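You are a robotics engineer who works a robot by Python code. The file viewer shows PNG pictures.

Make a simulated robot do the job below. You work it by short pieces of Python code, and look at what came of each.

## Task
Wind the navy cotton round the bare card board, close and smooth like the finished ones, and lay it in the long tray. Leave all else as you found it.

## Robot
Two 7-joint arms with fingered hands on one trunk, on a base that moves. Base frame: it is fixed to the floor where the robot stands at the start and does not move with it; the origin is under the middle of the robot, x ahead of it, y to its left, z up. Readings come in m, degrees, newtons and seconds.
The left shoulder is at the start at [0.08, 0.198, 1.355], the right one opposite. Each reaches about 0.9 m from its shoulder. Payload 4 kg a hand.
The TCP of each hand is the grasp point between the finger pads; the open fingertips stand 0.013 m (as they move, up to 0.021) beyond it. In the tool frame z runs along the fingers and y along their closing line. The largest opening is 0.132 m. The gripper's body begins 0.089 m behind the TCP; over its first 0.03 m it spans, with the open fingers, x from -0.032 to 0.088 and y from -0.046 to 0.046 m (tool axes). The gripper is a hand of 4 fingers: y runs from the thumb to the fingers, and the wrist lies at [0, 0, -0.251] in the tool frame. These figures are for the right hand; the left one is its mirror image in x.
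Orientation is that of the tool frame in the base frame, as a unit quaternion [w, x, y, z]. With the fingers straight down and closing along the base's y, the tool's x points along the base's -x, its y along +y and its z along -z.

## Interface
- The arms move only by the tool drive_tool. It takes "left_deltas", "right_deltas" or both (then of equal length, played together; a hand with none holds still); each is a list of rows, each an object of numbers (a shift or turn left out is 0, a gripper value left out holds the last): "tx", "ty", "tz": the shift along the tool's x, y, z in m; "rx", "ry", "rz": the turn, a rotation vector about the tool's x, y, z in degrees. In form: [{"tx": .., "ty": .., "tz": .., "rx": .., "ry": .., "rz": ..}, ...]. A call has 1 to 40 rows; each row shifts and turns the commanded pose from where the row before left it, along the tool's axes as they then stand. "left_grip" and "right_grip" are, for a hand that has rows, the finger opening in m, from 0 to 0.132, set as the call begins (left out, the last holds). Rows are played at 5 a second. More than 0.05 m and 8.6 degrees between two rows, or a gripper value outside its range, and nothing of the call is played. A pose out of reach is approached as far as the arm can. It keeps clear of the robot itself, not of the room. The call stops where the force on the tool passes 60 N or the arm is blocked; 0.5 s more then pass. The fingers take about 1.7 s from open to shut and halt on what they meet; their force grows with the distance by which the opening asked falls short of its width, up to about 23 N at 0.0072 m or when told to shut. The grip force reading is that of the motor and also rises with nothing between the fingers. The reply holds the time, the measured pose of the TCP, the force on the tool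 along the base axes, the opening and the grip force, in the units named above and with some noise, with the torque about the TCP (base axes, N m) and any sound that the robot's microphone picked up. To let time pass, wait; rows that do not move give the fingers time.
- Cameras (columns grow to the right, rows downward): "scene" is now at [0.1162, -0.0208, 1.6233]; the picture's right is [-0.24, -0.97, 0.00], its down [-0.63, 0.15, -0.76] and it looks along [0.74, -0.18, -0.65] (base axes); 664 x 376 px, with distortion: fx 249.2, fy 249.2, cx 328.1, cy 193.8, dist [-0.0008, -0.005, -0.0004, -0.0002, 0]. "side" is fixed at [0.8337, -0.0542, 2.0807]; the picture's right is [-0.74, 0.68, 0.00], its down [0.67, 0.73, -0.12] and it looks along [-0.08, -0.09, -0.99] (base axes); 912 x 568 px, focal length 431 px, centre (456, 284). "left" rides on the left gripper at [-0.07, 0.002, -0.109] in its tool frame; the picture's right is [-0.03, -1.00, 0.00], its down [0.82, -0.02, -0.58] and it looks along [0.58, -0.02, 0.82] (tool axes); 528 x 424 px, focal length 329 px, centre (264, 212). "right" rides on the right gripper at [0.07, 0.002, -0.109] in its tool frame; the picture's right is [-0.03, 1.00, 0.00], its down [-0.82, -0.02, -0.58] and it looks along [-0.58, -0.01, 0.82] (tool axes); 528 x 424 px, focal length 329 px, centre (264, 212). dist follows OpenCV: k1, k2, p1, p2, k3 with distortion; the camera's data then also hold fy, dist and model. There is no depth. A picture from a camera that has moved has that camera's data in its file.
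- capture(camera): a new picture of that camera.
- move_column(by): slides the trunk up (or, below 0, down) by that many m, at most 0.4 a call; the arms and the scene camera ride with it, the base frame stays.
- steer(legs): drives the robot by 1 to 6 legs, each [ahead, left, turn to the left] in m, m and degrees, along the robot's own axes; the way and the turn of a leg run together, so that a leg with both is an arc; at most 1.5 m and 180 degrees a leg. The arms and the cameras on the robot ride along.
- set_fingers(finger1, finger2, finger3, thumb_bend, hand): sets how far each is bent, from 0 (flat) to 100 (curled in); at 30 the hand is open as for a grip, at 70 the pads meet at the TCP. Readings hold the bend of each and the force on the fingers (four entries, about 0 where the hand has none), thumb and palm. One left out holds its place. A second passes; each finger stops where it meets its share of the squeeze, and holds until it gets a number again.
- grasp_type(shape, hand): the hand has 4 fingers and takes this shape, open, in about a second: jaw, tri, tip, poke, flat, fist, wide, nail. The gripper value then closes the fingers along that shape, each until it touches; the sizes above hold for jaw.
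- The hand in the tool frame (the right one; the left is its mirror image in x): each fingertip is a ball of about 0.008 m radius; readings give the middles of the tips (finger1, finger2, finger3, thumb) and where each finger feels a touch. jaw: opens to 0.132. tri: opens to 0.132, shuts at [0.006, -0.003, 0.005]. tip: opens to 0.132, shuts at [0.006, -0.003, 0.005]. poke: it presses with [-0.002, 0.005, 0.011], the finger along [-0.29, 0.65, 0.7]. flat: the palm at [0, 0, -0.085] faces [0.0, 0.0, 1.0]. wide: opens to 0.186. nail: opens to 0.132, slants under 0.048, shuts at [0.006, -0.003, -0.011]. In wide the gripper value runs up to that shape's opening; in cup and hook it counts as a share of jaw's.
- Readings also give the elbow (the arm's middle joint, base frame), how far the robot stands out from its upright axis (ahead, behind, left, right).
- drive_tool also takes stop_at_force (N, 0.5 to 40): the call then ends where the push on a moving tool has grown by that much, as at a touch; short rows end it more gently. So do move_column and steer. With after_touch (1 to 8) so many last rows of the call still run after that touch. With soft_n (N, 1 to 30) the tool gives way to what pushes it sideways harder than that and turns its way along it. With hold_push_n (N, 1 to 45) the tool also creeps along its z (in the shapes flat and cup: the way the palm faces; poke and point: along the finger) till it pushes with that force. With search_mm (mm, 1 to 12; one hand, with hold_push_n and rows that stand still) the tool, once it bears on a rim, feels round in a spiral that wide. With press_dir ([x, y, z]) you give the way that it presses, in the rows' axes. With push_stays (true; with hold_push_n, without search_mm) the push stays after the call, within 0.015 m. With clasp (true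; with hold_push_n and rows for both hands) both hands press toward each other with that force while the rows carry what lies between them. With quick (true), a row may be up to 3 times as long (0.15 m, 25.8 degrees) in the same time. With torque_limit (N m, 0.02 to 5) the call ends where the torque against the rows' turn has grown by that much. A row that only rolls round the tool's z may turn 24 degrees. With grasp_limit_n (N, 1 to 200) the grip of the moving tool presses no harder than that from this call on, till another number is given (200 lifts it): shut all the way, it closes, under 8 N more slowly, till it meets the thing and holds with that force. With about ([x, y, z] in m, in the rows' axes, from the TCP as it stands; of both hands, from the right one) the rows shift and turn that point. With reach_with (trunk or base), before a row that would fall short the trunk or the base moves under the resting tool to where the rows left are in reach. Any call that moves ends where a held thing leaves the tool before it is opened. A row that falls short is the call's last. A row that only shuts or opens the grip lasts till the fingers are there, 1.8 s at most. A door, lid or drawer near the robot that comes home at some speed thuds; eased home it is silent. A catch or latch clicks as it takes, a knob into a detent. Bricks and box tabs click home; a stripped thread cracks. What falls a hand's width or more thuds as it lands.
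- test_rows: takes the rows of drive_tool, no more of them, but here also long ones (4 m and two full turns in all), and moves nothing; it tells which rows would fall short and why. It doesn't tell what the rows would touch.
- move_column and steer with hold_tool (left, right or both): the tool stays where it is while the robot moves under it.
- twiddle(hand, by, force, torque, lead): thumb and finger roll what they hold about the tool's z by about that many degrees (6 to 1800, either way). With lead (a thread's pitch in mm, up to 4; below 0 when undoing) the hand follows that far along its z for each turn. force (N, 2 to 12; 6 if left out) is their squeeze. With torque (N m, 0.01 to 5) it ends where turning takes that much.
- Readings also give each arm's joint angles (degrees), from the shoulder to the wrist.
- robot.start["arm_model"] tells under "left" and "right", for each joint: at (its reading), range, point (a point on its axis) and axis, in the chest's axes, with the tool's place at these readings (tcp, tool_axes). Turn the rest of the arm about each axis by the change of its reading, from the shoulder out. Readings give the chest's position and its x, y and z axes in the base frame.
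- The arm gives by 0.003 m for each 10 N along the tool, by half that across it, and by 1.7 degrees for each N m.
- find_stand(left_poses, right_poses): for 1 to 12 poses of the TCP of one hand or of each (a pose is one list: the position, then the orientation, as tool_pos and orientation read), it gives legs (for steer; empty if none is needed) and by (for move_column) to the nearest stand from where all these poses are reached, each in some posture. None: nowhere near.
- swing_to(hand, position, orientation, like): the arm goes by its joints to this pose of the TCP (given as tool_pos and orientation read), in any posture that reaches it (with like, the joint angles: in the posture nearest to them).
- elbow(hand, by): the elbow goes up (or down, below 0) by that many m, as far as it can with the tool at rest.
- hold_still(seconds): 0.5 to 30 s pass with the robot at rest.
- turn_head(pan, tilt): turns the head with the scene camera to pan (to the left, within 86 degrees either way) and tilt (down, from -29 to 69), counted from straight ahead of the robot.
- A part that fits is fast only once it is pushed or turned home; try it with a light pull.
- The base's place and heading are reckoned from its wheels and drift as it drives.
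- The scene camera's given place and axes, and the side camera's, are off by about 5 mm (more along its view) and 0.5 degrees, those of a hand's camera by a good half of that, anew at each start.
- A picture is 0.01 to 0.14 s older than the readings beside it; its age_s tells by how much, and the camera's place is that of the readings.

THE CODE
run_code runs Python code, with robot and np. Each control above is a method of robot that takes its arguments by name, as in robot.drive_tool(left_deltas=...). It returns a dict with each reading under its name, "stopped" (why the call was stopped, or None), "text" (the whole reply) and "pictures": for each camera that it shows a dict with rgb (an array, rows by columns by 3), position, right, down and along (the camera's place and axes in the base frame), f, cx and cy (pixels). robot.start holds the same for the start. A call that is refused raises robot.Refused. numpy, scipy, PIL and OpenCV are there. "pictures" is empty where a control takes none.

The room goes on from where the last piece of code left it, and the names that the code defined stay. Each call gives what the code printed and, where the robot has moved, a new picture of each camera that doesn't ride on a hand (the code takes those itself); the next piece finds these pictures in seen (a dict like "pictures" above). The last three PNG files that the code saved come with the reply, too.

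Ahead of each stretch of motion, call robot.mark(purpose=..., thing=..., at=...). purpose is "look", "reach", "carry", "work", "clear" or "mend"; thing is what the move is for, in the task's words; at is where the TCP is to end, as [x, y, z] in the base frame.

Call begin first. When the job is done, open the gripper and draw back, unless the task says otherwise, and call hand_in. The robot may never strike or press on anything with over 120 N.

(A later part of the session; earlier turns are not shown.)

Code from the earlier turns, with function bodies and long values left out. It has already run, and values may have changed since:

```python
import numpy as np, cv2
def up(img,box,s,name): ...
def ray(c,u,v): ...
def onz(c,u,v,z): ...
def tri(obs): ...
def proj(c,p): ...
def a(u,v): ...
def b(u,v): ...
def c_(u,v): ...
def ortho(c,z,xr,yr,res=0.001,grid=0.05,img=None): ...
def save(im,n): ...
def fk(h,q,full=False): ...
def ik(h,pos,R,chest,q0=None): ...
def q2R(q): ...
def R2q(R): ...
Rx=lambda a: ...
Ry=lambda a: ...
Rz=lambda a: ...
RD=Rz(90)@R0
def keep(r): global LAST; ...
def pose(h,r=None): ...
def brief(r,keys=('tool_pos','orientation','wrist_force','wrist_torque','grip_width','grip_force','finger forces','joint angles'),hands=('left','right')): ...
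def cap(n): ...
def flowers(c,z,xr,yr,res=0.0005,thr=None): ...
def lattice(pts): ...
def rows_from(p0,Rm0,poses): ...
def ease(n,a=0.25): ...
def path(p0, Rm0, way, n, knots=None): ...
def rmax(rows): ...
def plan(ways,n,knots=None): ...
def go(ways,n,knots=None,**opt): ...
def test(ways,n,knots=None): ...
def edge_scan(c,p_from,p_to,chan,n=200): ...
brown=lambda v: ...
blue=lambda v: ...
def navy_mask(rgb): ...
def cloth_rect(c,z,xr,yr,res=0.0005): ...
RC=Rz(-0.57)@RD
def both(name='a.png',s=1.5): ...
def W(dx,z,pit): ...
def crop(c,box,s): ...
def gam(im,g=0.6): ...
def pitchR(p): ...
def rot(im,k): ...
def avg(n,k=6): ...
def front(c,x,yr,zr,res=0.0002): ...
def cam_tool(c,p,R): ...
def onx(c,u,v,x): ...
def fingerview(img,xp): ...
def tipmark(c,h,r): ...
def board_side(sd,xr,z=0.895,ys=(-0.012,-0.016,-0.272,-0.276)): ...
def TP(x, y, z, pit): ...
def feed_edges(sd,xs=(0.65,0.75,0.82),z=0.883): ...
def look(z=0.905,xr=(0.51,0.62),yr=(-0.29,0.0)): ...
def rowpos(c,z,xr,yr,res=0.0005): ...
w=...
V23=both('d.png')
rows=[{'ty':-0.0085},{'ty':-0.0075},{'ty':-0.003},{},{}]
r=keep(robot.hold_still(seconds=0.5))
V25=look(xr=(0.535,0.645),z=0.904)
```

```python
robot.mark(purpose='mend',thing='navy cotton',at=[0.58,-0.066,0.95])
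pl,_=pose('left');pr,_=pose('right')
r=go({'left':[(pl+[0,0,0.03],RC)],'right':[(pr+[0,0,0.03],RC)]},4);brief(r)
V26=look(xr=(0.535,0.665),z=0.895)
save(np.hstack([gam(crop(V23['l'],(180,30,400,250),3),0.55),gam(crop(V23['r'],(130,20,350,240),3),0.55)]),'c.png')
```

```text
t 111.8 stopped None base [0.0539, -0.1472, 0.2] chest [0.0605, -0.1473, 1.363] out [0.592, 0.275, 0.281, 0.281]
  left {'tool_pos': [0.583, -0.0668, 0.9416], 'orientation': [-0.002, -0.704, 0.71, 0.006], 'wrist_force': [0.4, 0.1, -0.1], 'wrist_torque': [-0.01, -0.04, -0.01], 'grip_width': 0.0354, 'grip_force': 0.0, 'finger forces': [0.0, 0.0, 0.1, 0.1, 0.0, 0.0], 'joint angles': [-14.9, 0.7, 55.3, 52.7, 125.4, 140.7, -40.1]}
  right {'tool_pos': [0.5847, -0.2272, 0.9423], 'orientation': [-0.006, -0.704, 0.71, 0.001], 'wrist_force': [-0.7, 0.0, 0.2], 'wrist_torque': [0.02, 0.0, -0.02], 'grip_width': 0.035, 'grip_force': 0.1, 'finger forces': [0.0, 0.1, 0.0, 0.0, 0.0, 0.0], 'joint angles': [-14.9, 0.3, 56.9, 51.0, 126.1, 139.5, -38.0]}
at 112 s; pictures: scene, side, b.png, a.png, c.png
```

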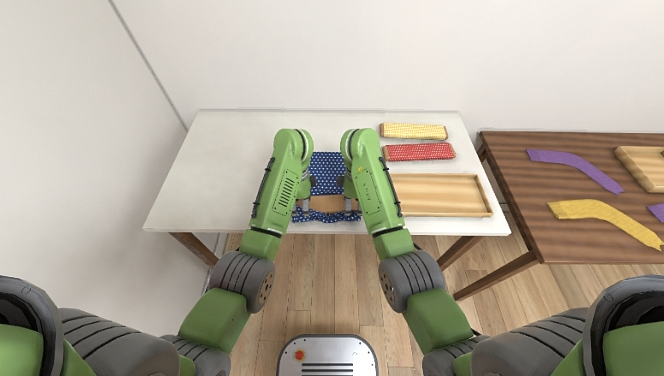

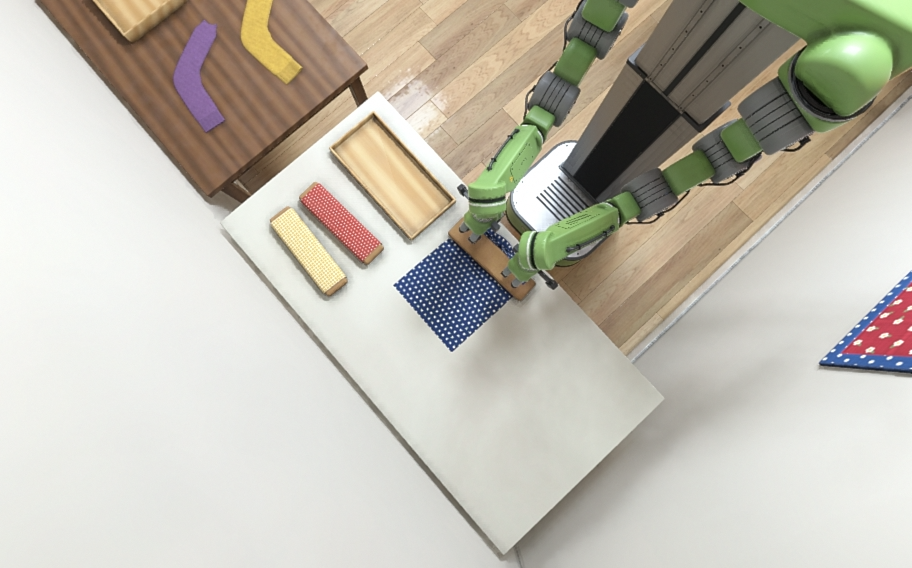

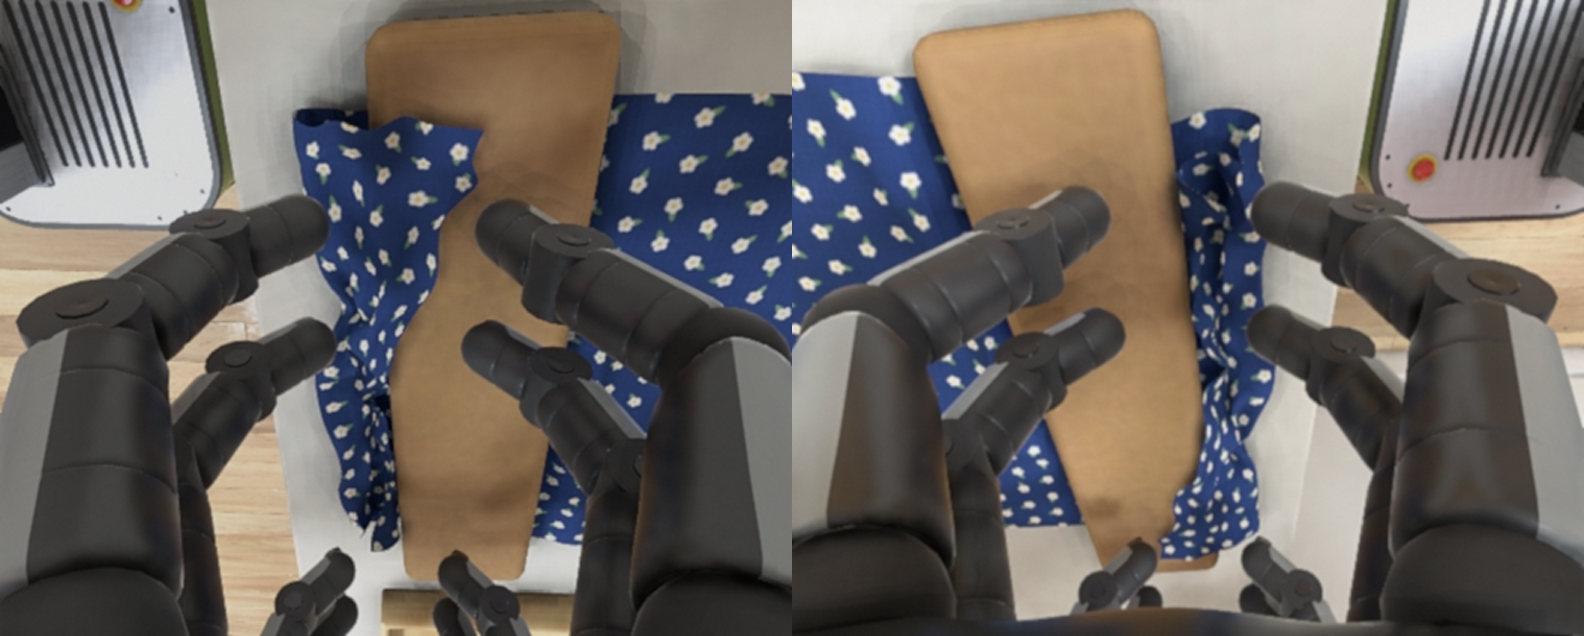

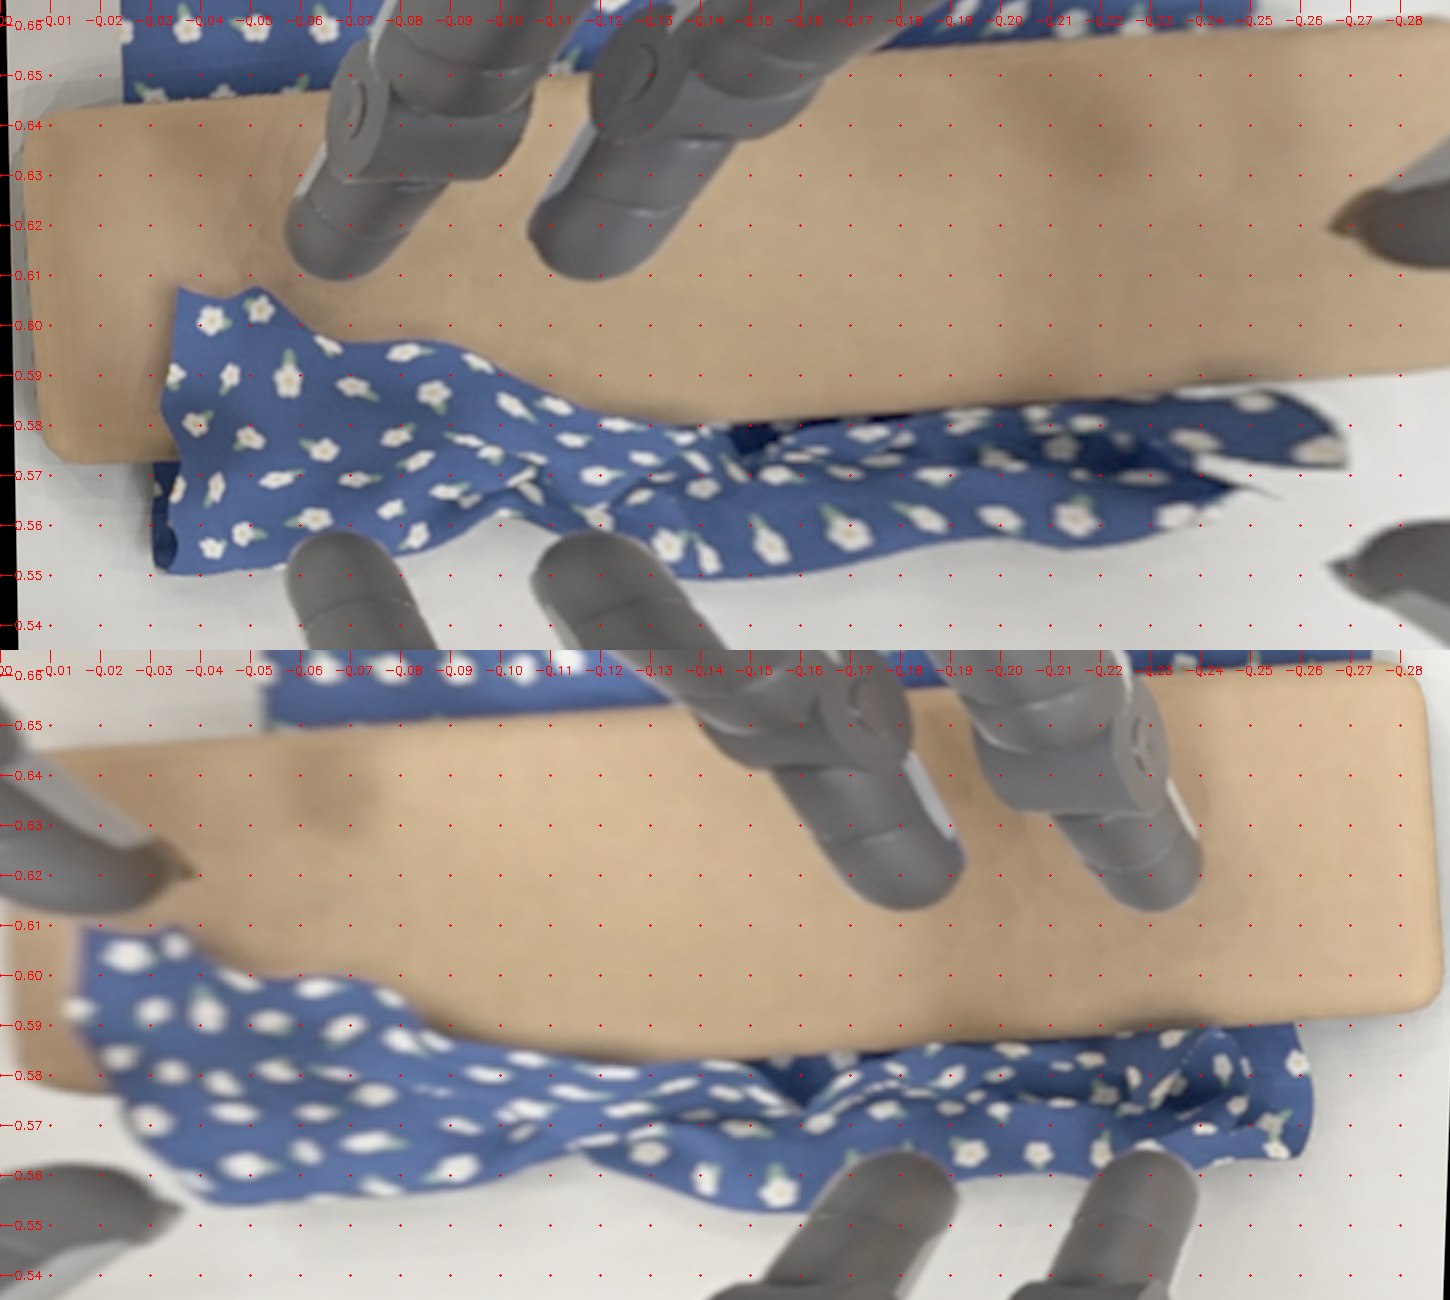

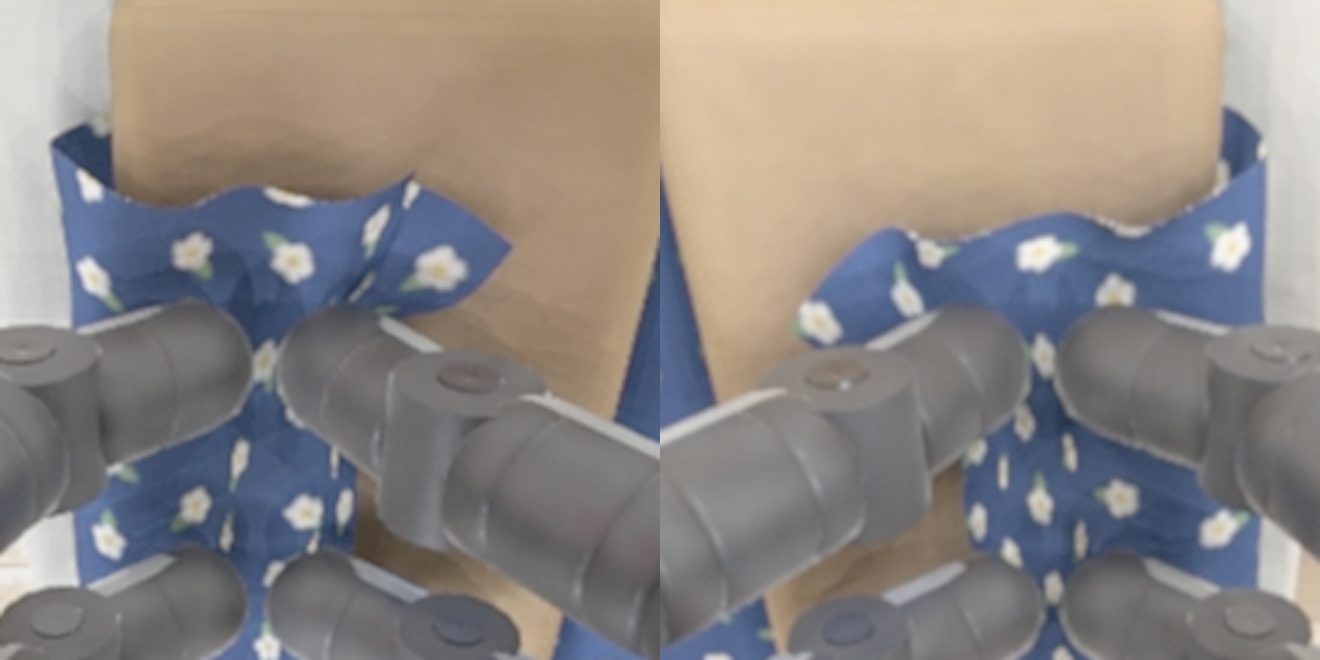

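```python
robot.mark(purpose='mend',thing='bare card board',at=[0.607,0.002,0.90])
r=keep(robot.steer(legs=[[0.125,0,0]]));brief(r)
RS=Rz(3.66)@RD
w={'left':[(np.array([0.6070,0.0025,0.925]),RS)],'right':[(np.array([0.6255,-0.294,0.925]),RS)]}
kw=plan(w,8);t=robot.test_rows(**kw)['text'];print(t)
if t.startswith('every'):
    r=keep(robot.drive_tool(**kw,left_grip=0.088,right_grip=0.088));brief(r)
    V27=both('b.png')
    save(np.hstack([gam(ortho(V27['l'],0.895,(0.54,0.68),(-0.10,0.04),res=0.0002,grid=0.01)),gam(ortho(V27['r'],0.895,(0.54,0.68),(-0.34,-0.20),res=0.0002,grid=0.01))]),'a.png')
```

```text
t 113.8 stopped None base [0.1809, -0.1443, 0.1] chest [0.1859, -0.1476, 1.3631] out [0.593, 0.275, 0.281, 0.281]
  left {'tool_pos': [0.7068, -0.0652, 0.9427], 'orientation': [-0.003, -0.705, 0.709, 0.007], 'wrist_force': [-0.1, -1.4, 0.9], 'wrist_torque': [0.0, 0.01, -0.01], 'grip_width': 0.0355, 'grip_force': 0.1, 'finger forces': [0.0, 0.0, 0.0, 0.0, 0.0, 0.0], 'joint angles': [-14.9, 0.7, 55.3, 52.7, 125.3, 140.7, -40.1]}
  right {'tool_pos': [0.7083, -0.2241, 0.9416], 'orientation': [-0.006, -0.704, 0.71, 0.001], 'wrist_force': [0.3, -1.1, 0.0], 'wrist_torque': [0.02, 0.02, 0.01], 'grip_width': 0.035, 'grip_force': 0.0, 'finger forces': [0.0, 0.0, 0.1, 0.0, 0.1, 0.1], 'joint angles': [-14.9, 0.2, 56.9, 51.0, 126.1, 139.5, -38.0]}
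every row is in reach
left fingertips at the last pose, as now bent (base frame): [[0.581, 0.018, 0.919], [0.583, -0.018, 0.919], [0.635, -0.014, 0.919], [0.633, 0.023, 0.919]]
right fingertips at the last pose, as now bent (base frame): [[0.602, -0.315, 0.921], [0.599, -0.279, 0.92], [0.65, -0.276, 0.921], [0.652, -0.312, 0.921]]
t 116.4 stopped None base [0.1807, -0.1443, 0.1] chest [0.1815, -0.1461, 1.3576] out [0.522, 0.275, 0.275, 0.275]
  left {'tool_pos': [0.6089, 0.002, 0.9251], 'orientation': [0.0, 0.728, -0.685, 0.002], 'wrist_force': [0.2, 0.5, 0.5], 'wrist_torque': [-0.01, 0.0, 0.03], 'grip_width': 0.0872, 'grip_force': 0.0, 'finger forces': [0.0, 0.1, 0.0, 0.0, 0.0, 0.0], 'joint angles': [-8.2, -27.8, 65.5, 73.8, 122.7, 144.6, -45.9]}
  right {'tool_pos': [0.6266, -0.2953, 0.9249], 'orientation': [-0.001, 0.728, -0.686, 0.0], 'wrist_force': [0.4, 0.1, -0.1], 'wrist_torque': [0.04, 0.0, 0.02], 'grip_width': 0.0876, 'grip_force': 0.0, 'finger forces': [0.1, 0.0, 0.0, 0.1, 0.0, 0.0], 'joint angles': [-7.4, -25.3, 67.5, 68.0, 124.5, 142.1, -51.3]}
at 116 s; pictures: scene, side, b.png, a.png
```

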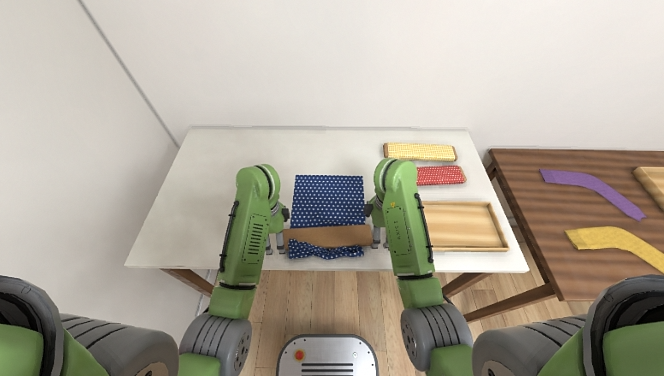

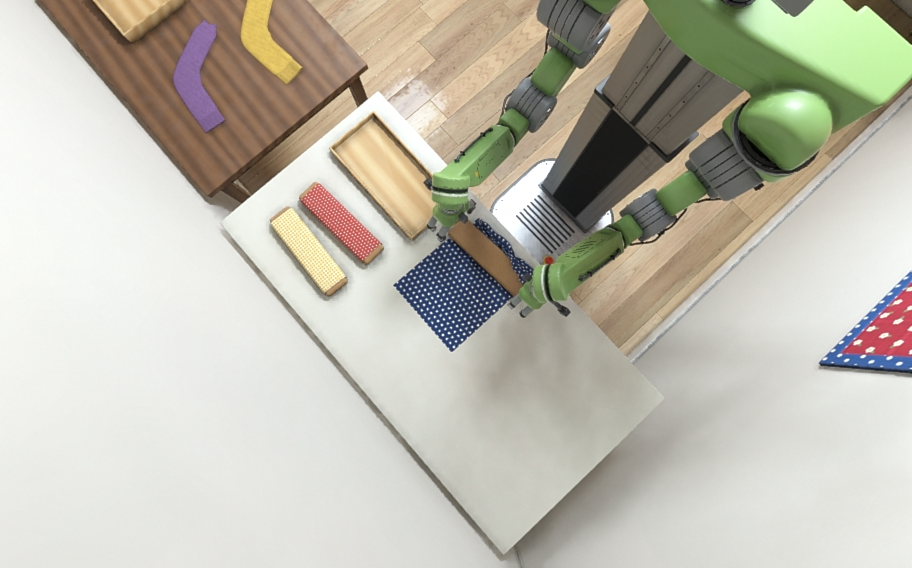

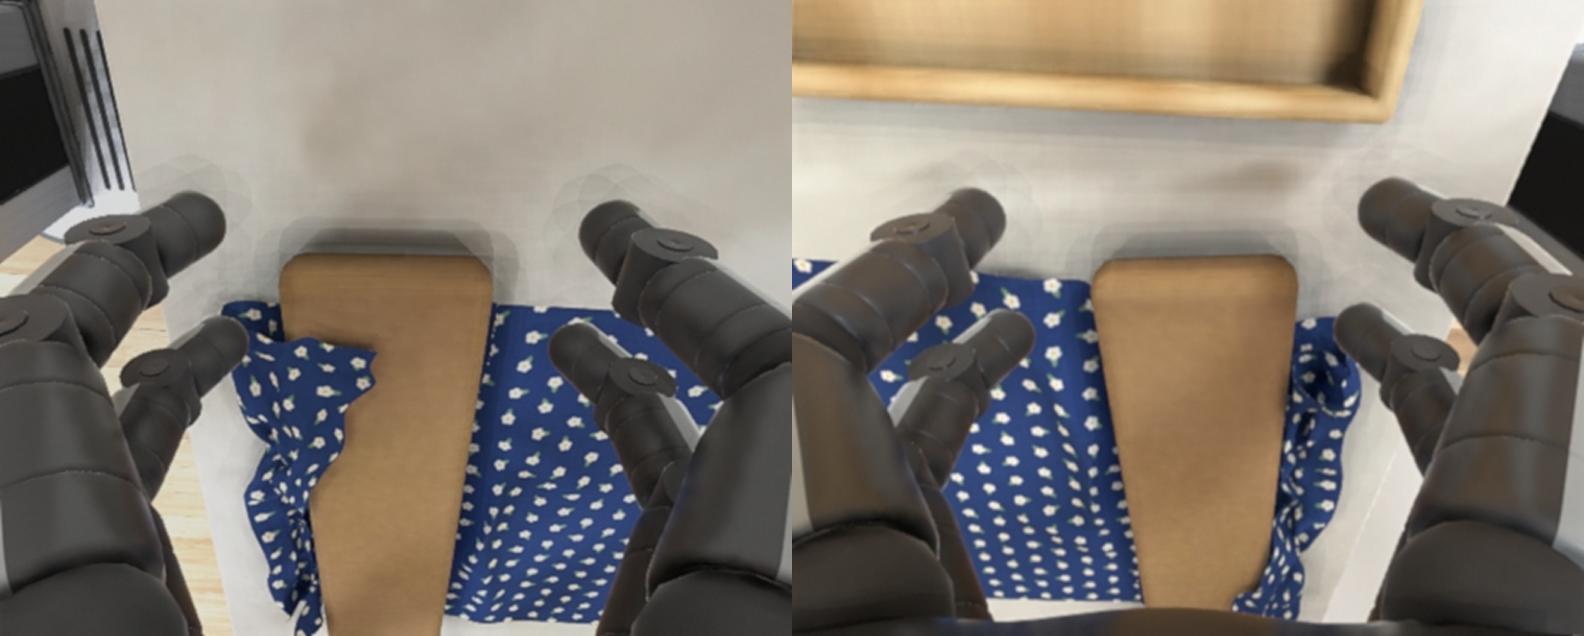

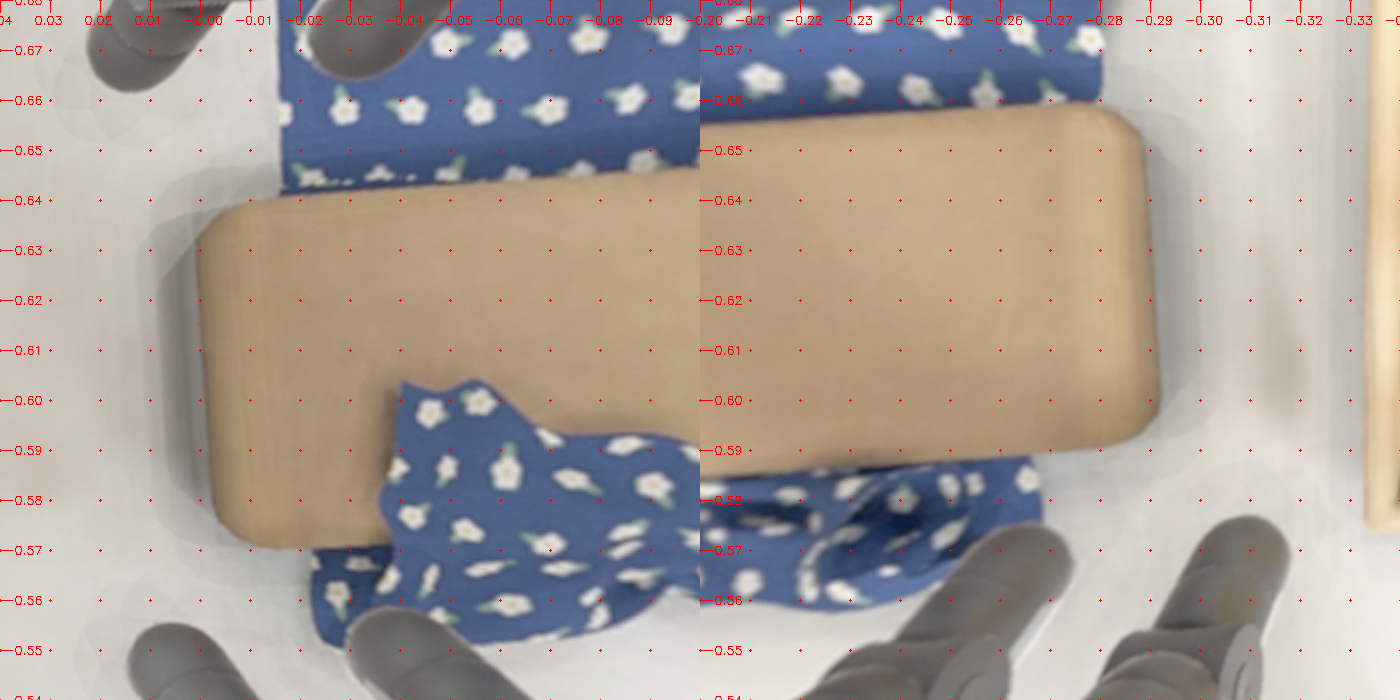

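```python
robot.mark(purpose='mend',thing='bare card board',at=[0.80,0.003,0.899])
r=go({'left':[(np.array([0.6045,0.0025,0.8995]),RS)],'right':[(np.array([0.625,-0.2945,0.8995]),RS)]},5);brief(r)
r=keep(robot.drive_tool(left_deltas=[{}]*4,right_deltas=[{}]*4,left_grip=0.061,right_grip=0.061,grasp_limit_n=12));brief(r)
pl,Rl=pose('left');pr,Rr=pose('right')
def board_frame(pl,pr):
    c=(pl+pr)/2;d=pl-pr;return c,np.degrees(np.arctan2(-d[0],d[1])),np.linalg.norm(d)
c0,a0,L0=board_frame(pl,pr);print(c0,a0,L0)
def rigid(c,da):
    Rd=Rz(da);return (c+Rd@(pl-c0),Rd@Rl),(c+Rd@(pr-c0),Rd@Rr)
ws=[rigid(c0+[-0.004,0,0.022],0),rigid(c0+[-0.015,0,0.048],-0.5)]
r=go({'left':[w[0] for w in ws],'right':[w[1] for w in ws]},6);brief(r)
V28=both('b.png');V28['s']=cap('scene');save(gam(crop(V28['s'],(270,190,390,280),11)),'c.png')
```

```text
t 117.9 stopped None base [0.1807, -0.1443, 0.1] chest [0.1817, -0.1461, 1.3576] out [0.52, 0.275, 0.275, 0.275]
  left {'tool_pos': [0.6053, 0.0011, 0.8991], 'orientation': [-0.002, 0.731, -0.683, 0.0], 'wrist_force': [-0.8, -0.4, 0.1], 'wrist_torque': [0.01, 0.0, -0.03], 'grip_width': 0.0872, 'grip_force': 0.1, 'finger forces': [0.0, 0.1, 0.0, 0.1, 0.0, 0.0], 'joint angles': [-8.5, -26.8, 59.7, 75.9, 126.3, 139.5, -41.4]}
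  right {'tool_pos': [0.625, -0.294, 0.9008], 'orientation': [-0.002, 0.73, -0.684, 0.0], 'wrist_force': [-0.1, 0.3, 0.5], 'wrist_torque': [-0.02, -0.02, 0.0], 'grip_width': 0.0876, 'grip_force': 0.0, 'finger forces': [0.1, 0.0, 0.0, 0.1, 0.0, 0.0], 'joint angles': [-7.6, -24.0, 62.1, 69.5, 128.3, 137.0, -47.8]}
t 120.0 stopped None base [0.1807, -0.1443, 0.1] chest [0.1817, -0.1461, 1.3576] out [0.517, 0.275, 0.275, 0.275]
  left {'tool_pos': [0.6054, 0.001, 0.8991], 'orientation': [-0.002, 0.731, -0.683, 0.0], 'wrist_force': [1.1, 0.3, -0.5], 'wrist_torque': [-0.02, 0.03, 0.0], 'grip_width': 0.0618, 'grip_force': 0.2, 'finger forces': [0.1, 3.1, 3.2, 0.0, 0.0, 0.1], 'joint angles': [-8.5, -26.8, 59.7, 75.9, 126.3, 139.5, -41.4]}
  right {'tool_pos': [0.625, -0.2941, 0.9008], 'orientation': [-0.001, 0.731, -0.683, -0.001], 'wrist_force': [0.0, 0.4, 0.0], 'wrist_torque': [0.0, -0.02, 0.05], 'grip_width': 0.0625, 'grip_force': 0.0, 'finger forces': [0.0, 3.4, 3.3, 0.0, 0.1, 0.0], 'joint angles': [-7.6, -24.0, 62.1, 69.5, 128.3, 137.0, -47.9]}
  left_touch [None, [0.0181, 0.0346, 0.005], [0.0167, -0.035, 0.0054], None]
  right_touch [None, [-0.0175, 0.0347, 0.0052], [-0.0172, -0.035, 0.0047], None]
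[ 0.6152 -0.1465  0.9   ] 3.79989940949593 0.2957550675812673
t 121.7 stopped None base [0.1807, -0.1443, 0.1] chest [0.1814, -0.1462, 1.3576] out [0.499, 0.275, 0.275, 0.275]
  left {'tool_pos': [0.5898, 0.0017, 0.9463], 'orientation': [-0.001, 0.727, -0.687, 0.001], 'wrist_force': [-0.7, -2.6, -0.2], 'wrist_torque': [-0.02, -0.02, -0.03], 'grip_width': 0.0614, 'grip_force': 0.0, 'finger forces': [0.0, 7.5, 7.2, 0.0, 0.0, 0.0], 'joint angles': [-8.6, -33.8, 72.1, 75.4, 118.4, 149.7, -49.9]}
  right {'tool_pos': [0.6066, -0.2944, 0.9484], 'orientation': [0.0, 0.727, -0.686, 0.001], 'wrist_force': [0.2, 3.7, 0.5], 'wrist_torque': [0.0, -0.06, -0.06], 'grip_width': 0.0619, 'grip_force': 0.0, 'finger forces': [0.0, 7.0, 7.3, 0.0, 0.1, 0.1], 'joint angles': [-8.1, -31.5, 74.2, 70.0, 120.1, 147.6, -54.9]}
  left_touch [None, [0.0182, 0.034, 0.0059], [0.0176, -0.0342, 0.0041], None]
  right_touch [None, [-0.0181, 0.0352, 0.0051], [-0.0174, -0.0344, 0.0049], None]
at 122 s; pictures: scene, side, b.png, c.png
```

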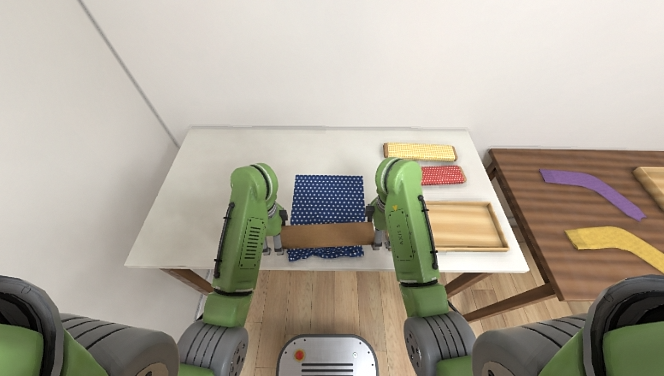

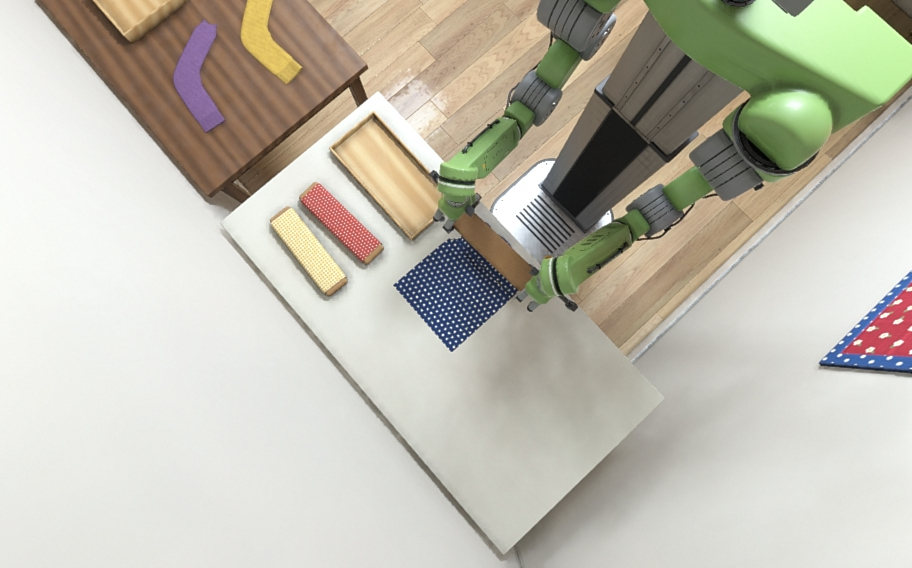

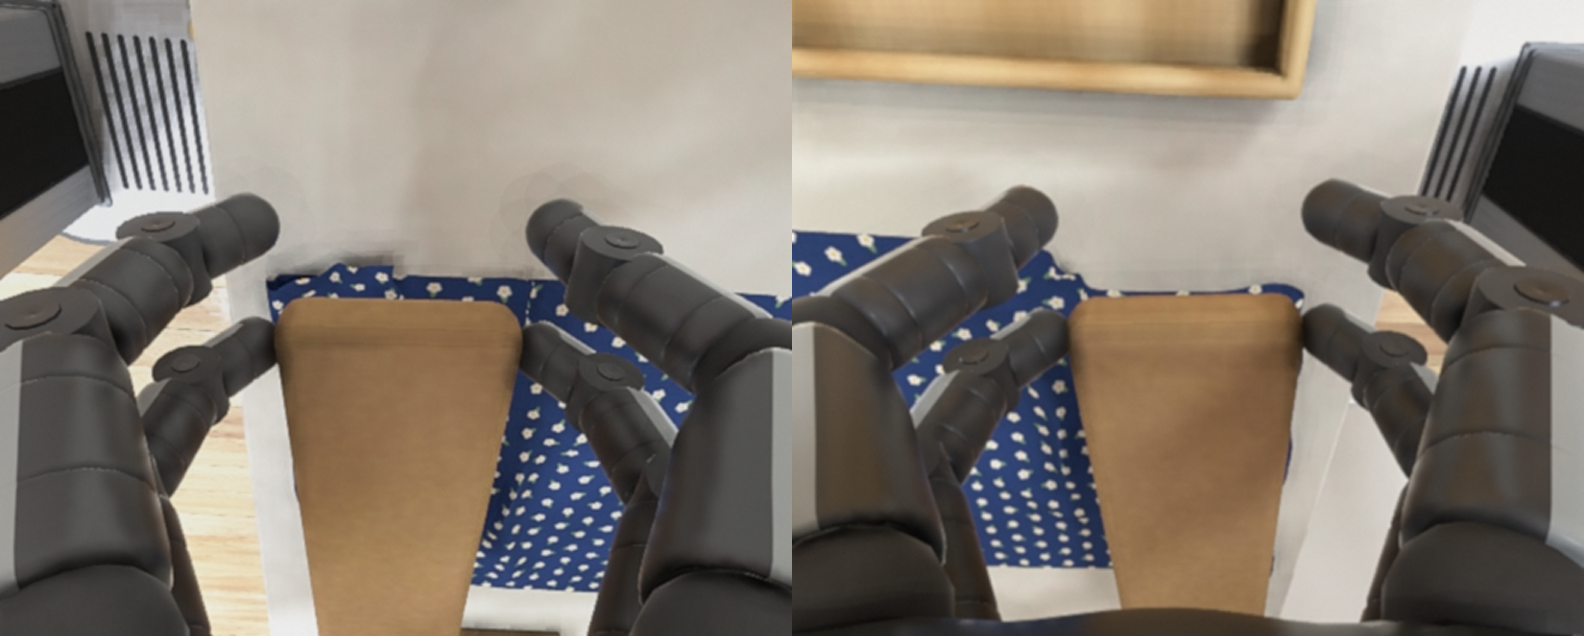

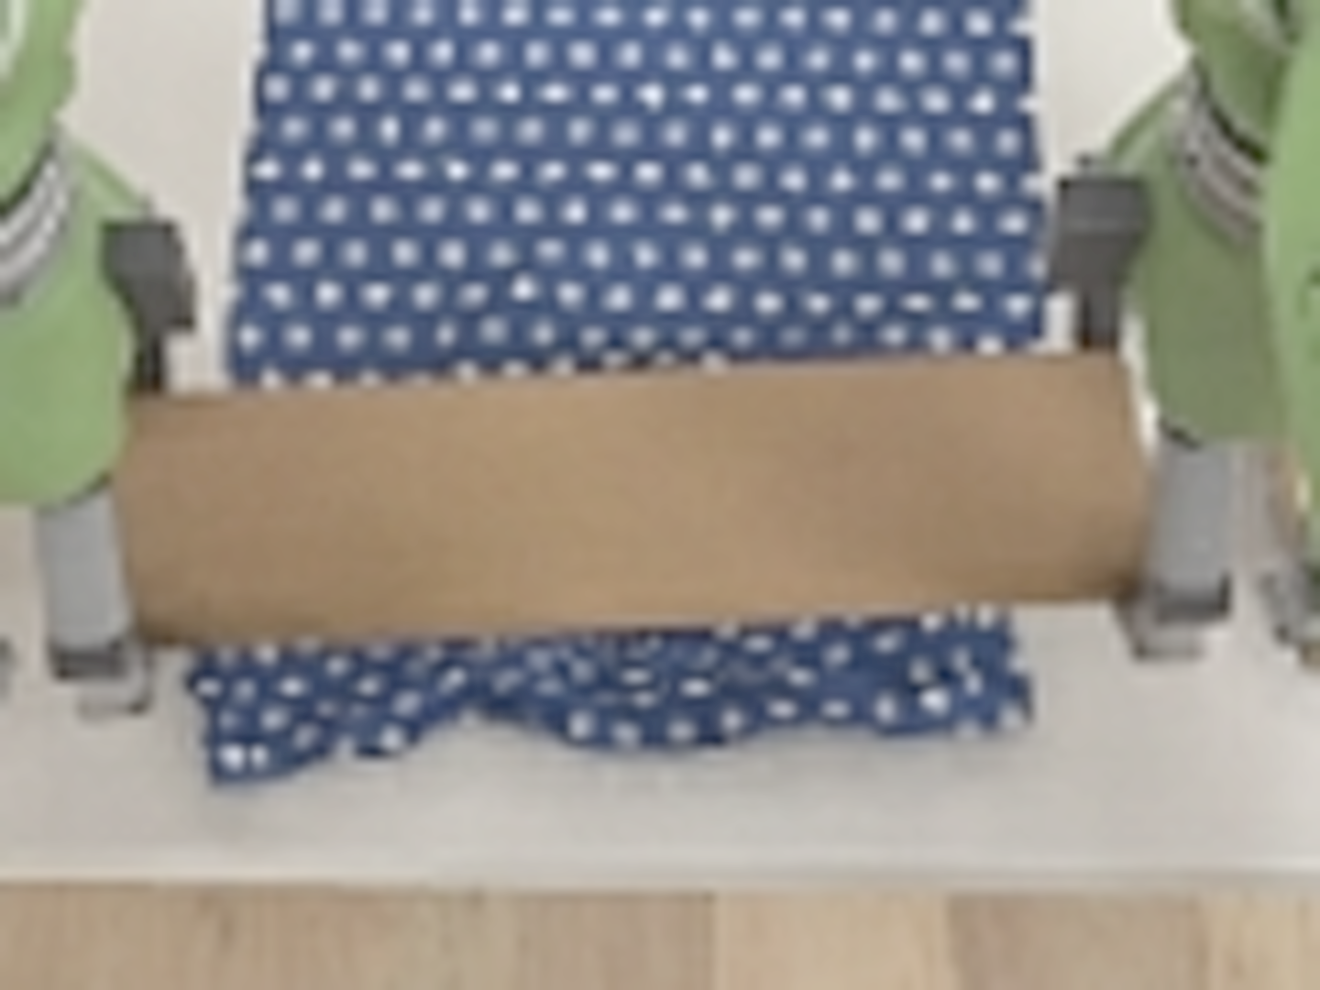

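```python
ws=[rigid(np.array([0.70,c0[1],0.948]),-2),rigid(np.array([0.81,c0[1]-0.001,0.935]),-4.4),rigid(np.array([0.825,c0[1]-0.001,0.9045]),-4.55)]
kw=plan({'left':[w[0] for w in ws],'right':[w[1] for w in ws]},14);t=robot.test_rows(**kw)['text'];print(t)
if t.startswith('every'):
    r=keep(robot.drive_tool(**kw));brief(r)
    rows=[{'tz':0.0015},{'tz':0.001},{'tz':0.001},{'tz':0.001},{'tz':0.0007},{'tz':0.0007}]
    r=keep(robot.drive_tool(left_deltas=rows,right_deltas=rows,stop_at_force=1.5));brief(r)
    rows=[{}]*3+[{'tz':-0.006},{'tz':-0.012},{'tz':-0.012},{'tz':-0.006}]
    r=keep(robot.drive_tool(left_deltas=rows,right_deltas=rows,left_grip=0.086,right_grip=0.086));brief(r)
    V29=both('b.png');V29['s']=cap('scene');V29['d']=cap('side')
    save(np.hstack([gam(ortho(c,0.883,(0.50,0.92),(-0.32,0.02),res=0.0005,grid=0)) for c in (V29['d'],V29['s'])]),'c.png')
```

```text
every row is in reach
left fingertips at the last pose, as now bent (base frame): [[0.79, 0.02, 0.899], [0.786, -0.016, 0.898], [0.867, -0.017, 0.898], [0.866, 0.02, 0.898]]
right fingertips at the last pose, as now bent (base frame): [[0.786, -0.313, 0.9], [0.784, -0.277, 0.9], [0.865, -0.278, 0.9], [0.862, -0.314, 0.9]]
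t 125.1 stopped None base [0.1807, -0.1443, 0.1] chest [0.1857, -0.146, 1.3587] out [0.719, 0.275, 0.275, 0.275]
  left {'tool_pos': [0.8277, 0.0016, 0.9035], 'orientation': [0.0, -0.703, 0.711, 0.003], 'wrist_force': [0.8, -2.4, -0.4], 'wrist_torque': [-0.01, -0.01, 0.03], 'grip_width': 0.0611, 'grip_force': 0.2, 'finger forces': [0.0, 13.4, 13.6, 0.0, 0.0, 0.0], 'joint angles': [-5.3, 35.1, 24.4, 35.6, 140.5, 116.8, -34.6]}
  right {'tool_pos': [0.8259, -0.2947, 0.9033], 'orientation': [0.0, -0.703, 0.711, 0.004], 'wrist_force': [-1.0, 2.1, 0.4], 'wrist_torque': [0.03, 0.0, 0.05], 'grip_width': 0.0617, 'grip_force': 0.0, 'finger forces': [0.1, 12.8, 12.5, 0.0, 0.0, 0.1], 'joint angles': [-4.6, 33.8, 26.3, 35.2, 140.9, 117.3, -33.9]}
  left_touch [None, [0.0178, 0.0343, 0.0054], [0.0185, -0.035, 0.0049], None]
  right_touch [None, [-0.0174, 0.0344, 0.0051], [-0.0174, -0.0355, 0.0046], None]
t 127.1 stopped stopped in row 6 (right hand): the force on the tool changed by as much as was asked; the commanded pose now lies on the row's line, as far along as the tool got base [0.1807, -0.1443, 0.1] chest [0.1855, -0.1461, 1.3586] out [0.719, 0.275, 0.275, 0.275]
  left {'tool_pos': [0.8276, 0.0016, 0.8985], 'orientation': [0.001, -0.703, 0.711, 0.003], 'wrist_force': [-0.3, 1.0, -0.2], 'wrist_torque': [0.03, 0.0, 0.0], 'grip_width': 0.0611, 'grip_force': 0.1, 'finger forces': [0.0, 15.5, 15.6, 0.1, 0.0, 0.0], 'joint angles': [-5.3, 35.6, 23.3, 35.3, 141.3, 115.5, -33.9]}
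  right {'tool_pos': [0.8253, -0.2935, 0.8996], 'orientation': [0.001, -0.703, 0.712, 0.003], 'wrist_force': [0.6, -0.1, 1.6], 'wrist_torque': [-0.02, -0.03, -0.01], 'grip_width': 0.0615, 'grip_force': 0.1, 'finger forces': [0.1, 15.5, 15.7, 0.0, 0.0, 0.1], 'joint angles': [-4.7, 33.7, 25.7, 35.4, 141.4, 116.4, -33.3]}
  left_touch [None, [0.0181, 0.0346, 0.0053], [0.0177, -0.035, 0.0053], None]
  right_touch [None, [-0.0187, 0.0348, 0.0046], [-0.0182, -0.0351, 0.0053], None]
t 130.6 stopped None base [0.1807, -0.1443, 0.1] chest [0.1855, -0.1462, 1.3587] out [0.722, 0.275, 0.275, 0.275]
  left {'tool_pos': [0.8275, 0.0018, 0.9328], 'orientation': [0.001, -0.703, 0.711, 0.003], 'wrist_force': [-0.2, 0.0, -0.1], 'wrist_torque': [0.01, 0.01, -0.03], 'grip_width': 0.0854, 'grip_force': 0.0, 'finger forces': [0.0, 0.0, 0.0, 0.1, 0.0, 0.0], 'joint angles': [-5.3, 33.8, 29.1, 36.1, 137.1, 122.8, -38.1]}
  right {'tool_pos': [0.8262, -0.2924, 0.9367], 'orientation': [0.001, -0.703, 0.712, 0.003], 'wrist_force': [0.9, 0.4, -0.9], 'wrist_torque': [0.0, -0.05, 0.02], 'grip_width': 0.0844, 'grip_force': 0.0, 'finger forces': [0.0, 0.0, 0.0, 0.0, 0.0, 0.0], 'joint angles': [-4.8, 32.3, 31.5, 35.8, 137.1, 123.8, -37.3]}
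at 131 s; pictures: scene, side, b.png, c.png
```

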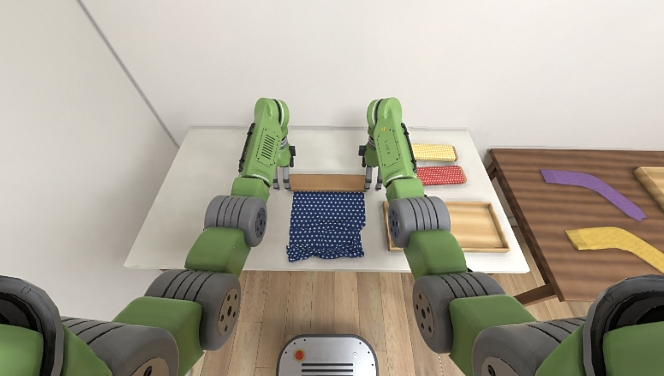

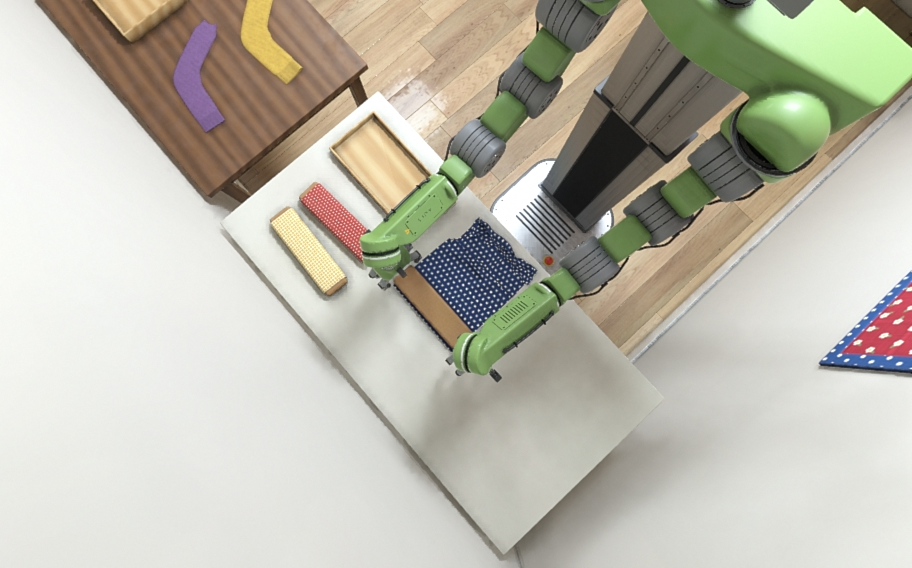

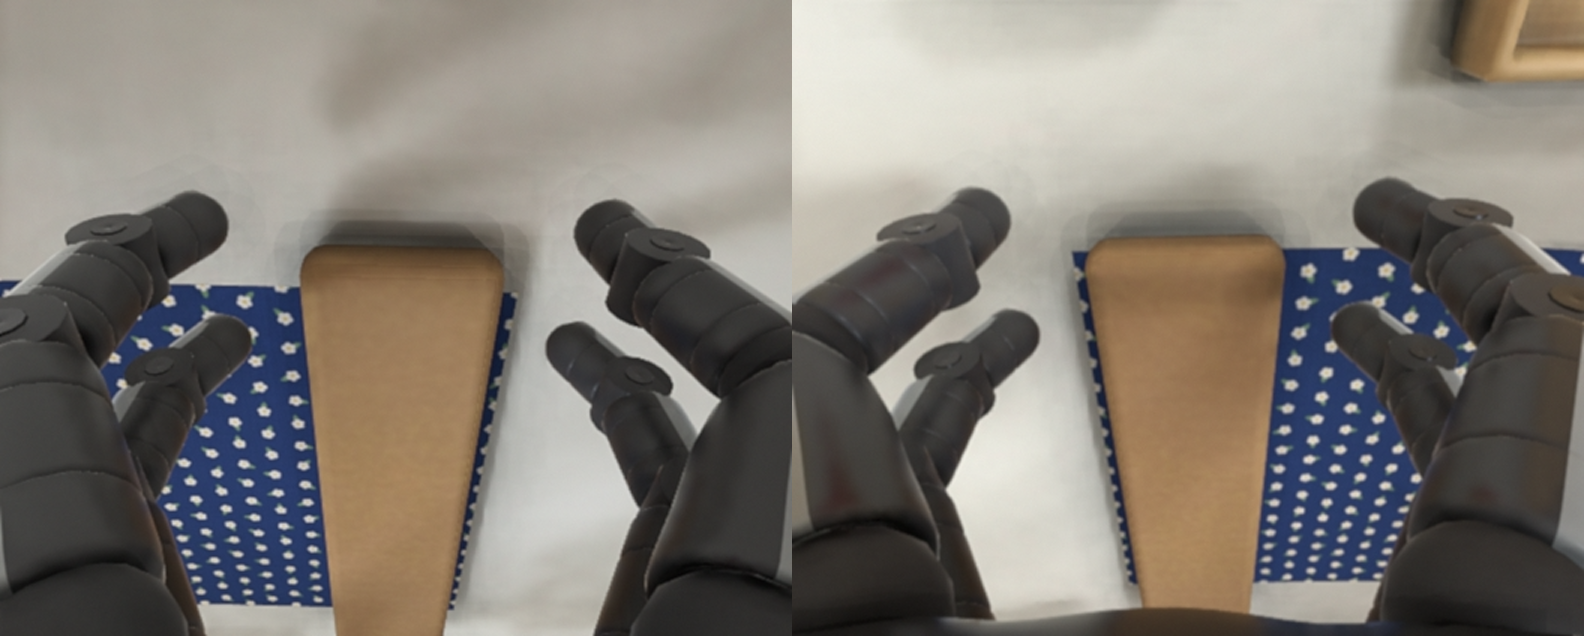

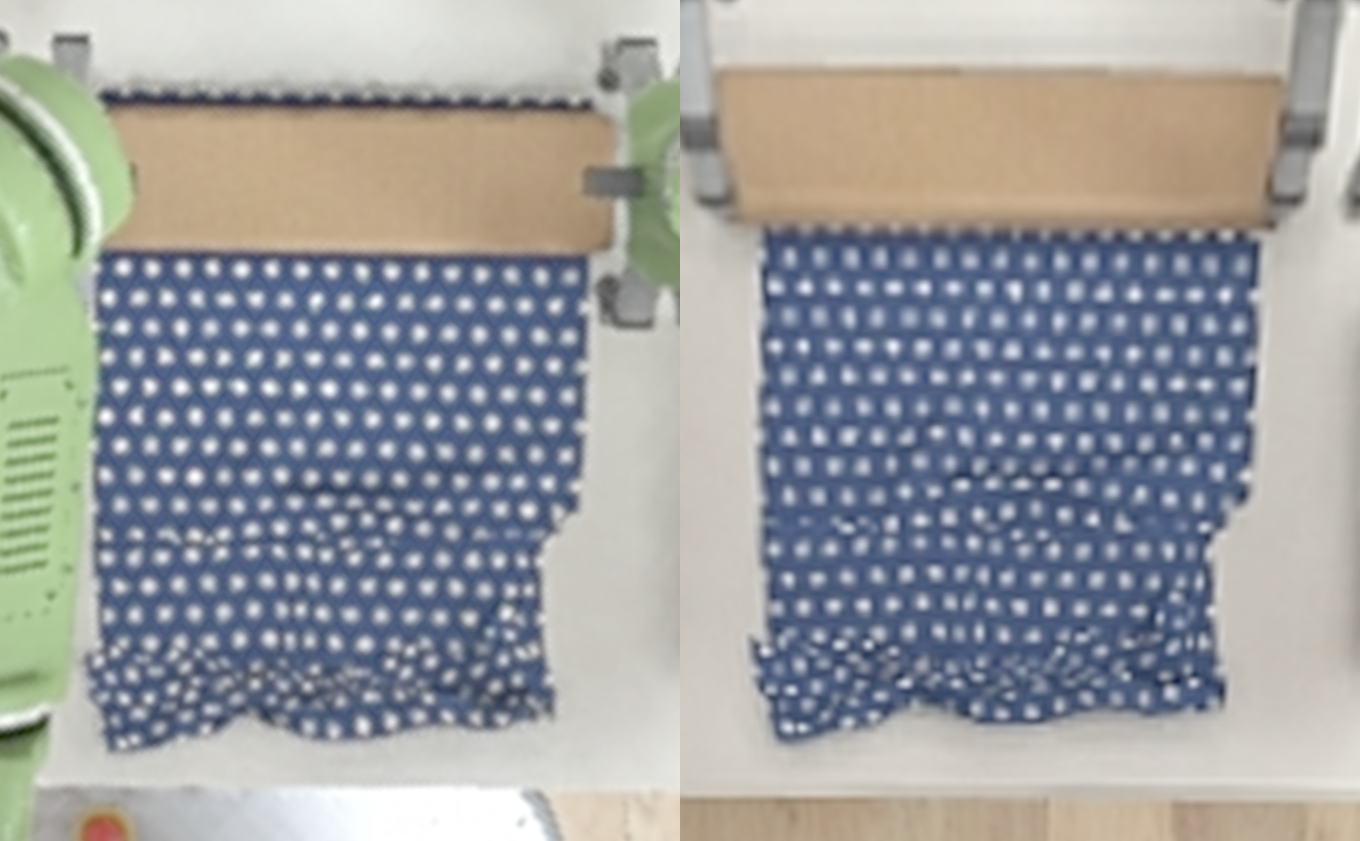

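```python
robot.mark(purpose='mend',thing='navy cotton',at=[0.655,-0.07,0.897])
w={'left':[(np.array([0.74,-0.025,0.94]),RC),(np.array([0.654,-0.068,0.93]),RC)],'right':[(np.array([0.74,-0.27,0.94]),RC),(np.array([0.654,-0.222,0.93]),RC)]}
kw=plan(w,10);t=robot.test_rows(**kw)['text'];print(t)
def look2(z=0.882,xr=(0.53,0.73),yr=(-0.29,0.0),res=0.0003):
    V=both('b.png');V['d']=cap('side');V['s']=cap('scene')
    save(np.vstack([gam(ortho(V[k],z,xr,yr,res=res,grid=0.02)) for k in 'lr']),'a.png')
    return V
if t.startswith('every'):
    r=keep(robot.drive_tool(**kw,left_grip=0.014,right_grip=0.014));brief(r)
    V30=look2()
```

```text
every row is in reach
left fingertips at the last pose, as now bent (base frame): [[0.603, -0.05, 0.926], [0.603, -0.086, 0.925], [0.705, -0.087, 0.925], [0.704, -0.05, 0.925]]
right fingertips at the last pose, as now bent (base frame): [[0.601, -0.243, 0.924], [0.601, -0.207, 0.923], [0.703, -0.208, 0.923], [0.703, -0.244, 0.924]]
t 133.0 stopped None base [0.1807, -0.1443, 0.1] chest [0.1835, -0.1468, 1.3572] out [0.534, 0.275, 0.283, 0.283]
  left {'tool_pos': [0.6534, -0.0685, 0.9319], 'orientation': [0.0, -0.704, 0.71, -0.001], 'wrist_force': [0.0, -0.1, -0.2], 'wrist_torque': [0.03, -0.03, -0.02], 'grip_width': 0.0135, 'grip_force': 0.0, 'finger forces': [0.0, 0.0, 0.0, 0.1, 0.0, 0.1], 'joint angles': [-17.2, -12.0, 58.9, 64.5, 122.4, 144.6, -41.0]}
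  right {'tool_pos': [0.6521, -0.2236, 0.9288], 'orientation': [-0.002, -0.703, 0.711, -0.002], 'wrist_force': [0.3, 0.2, -0.3], 'wrist_torque': [0.0, 0.0, 0.01], 'grip_width': 0.0148, 'grip_force': 0.1, 'finger forces': [0.0, 0.1, 0.0, 0.0, 0.0, 0.1], 'joint angles': [-17.0, -13.1, 60.2, 63.7, 122.9, 143.9, -39.0]}
at 133 s; pictures: scene, side, b.png, a.png
```

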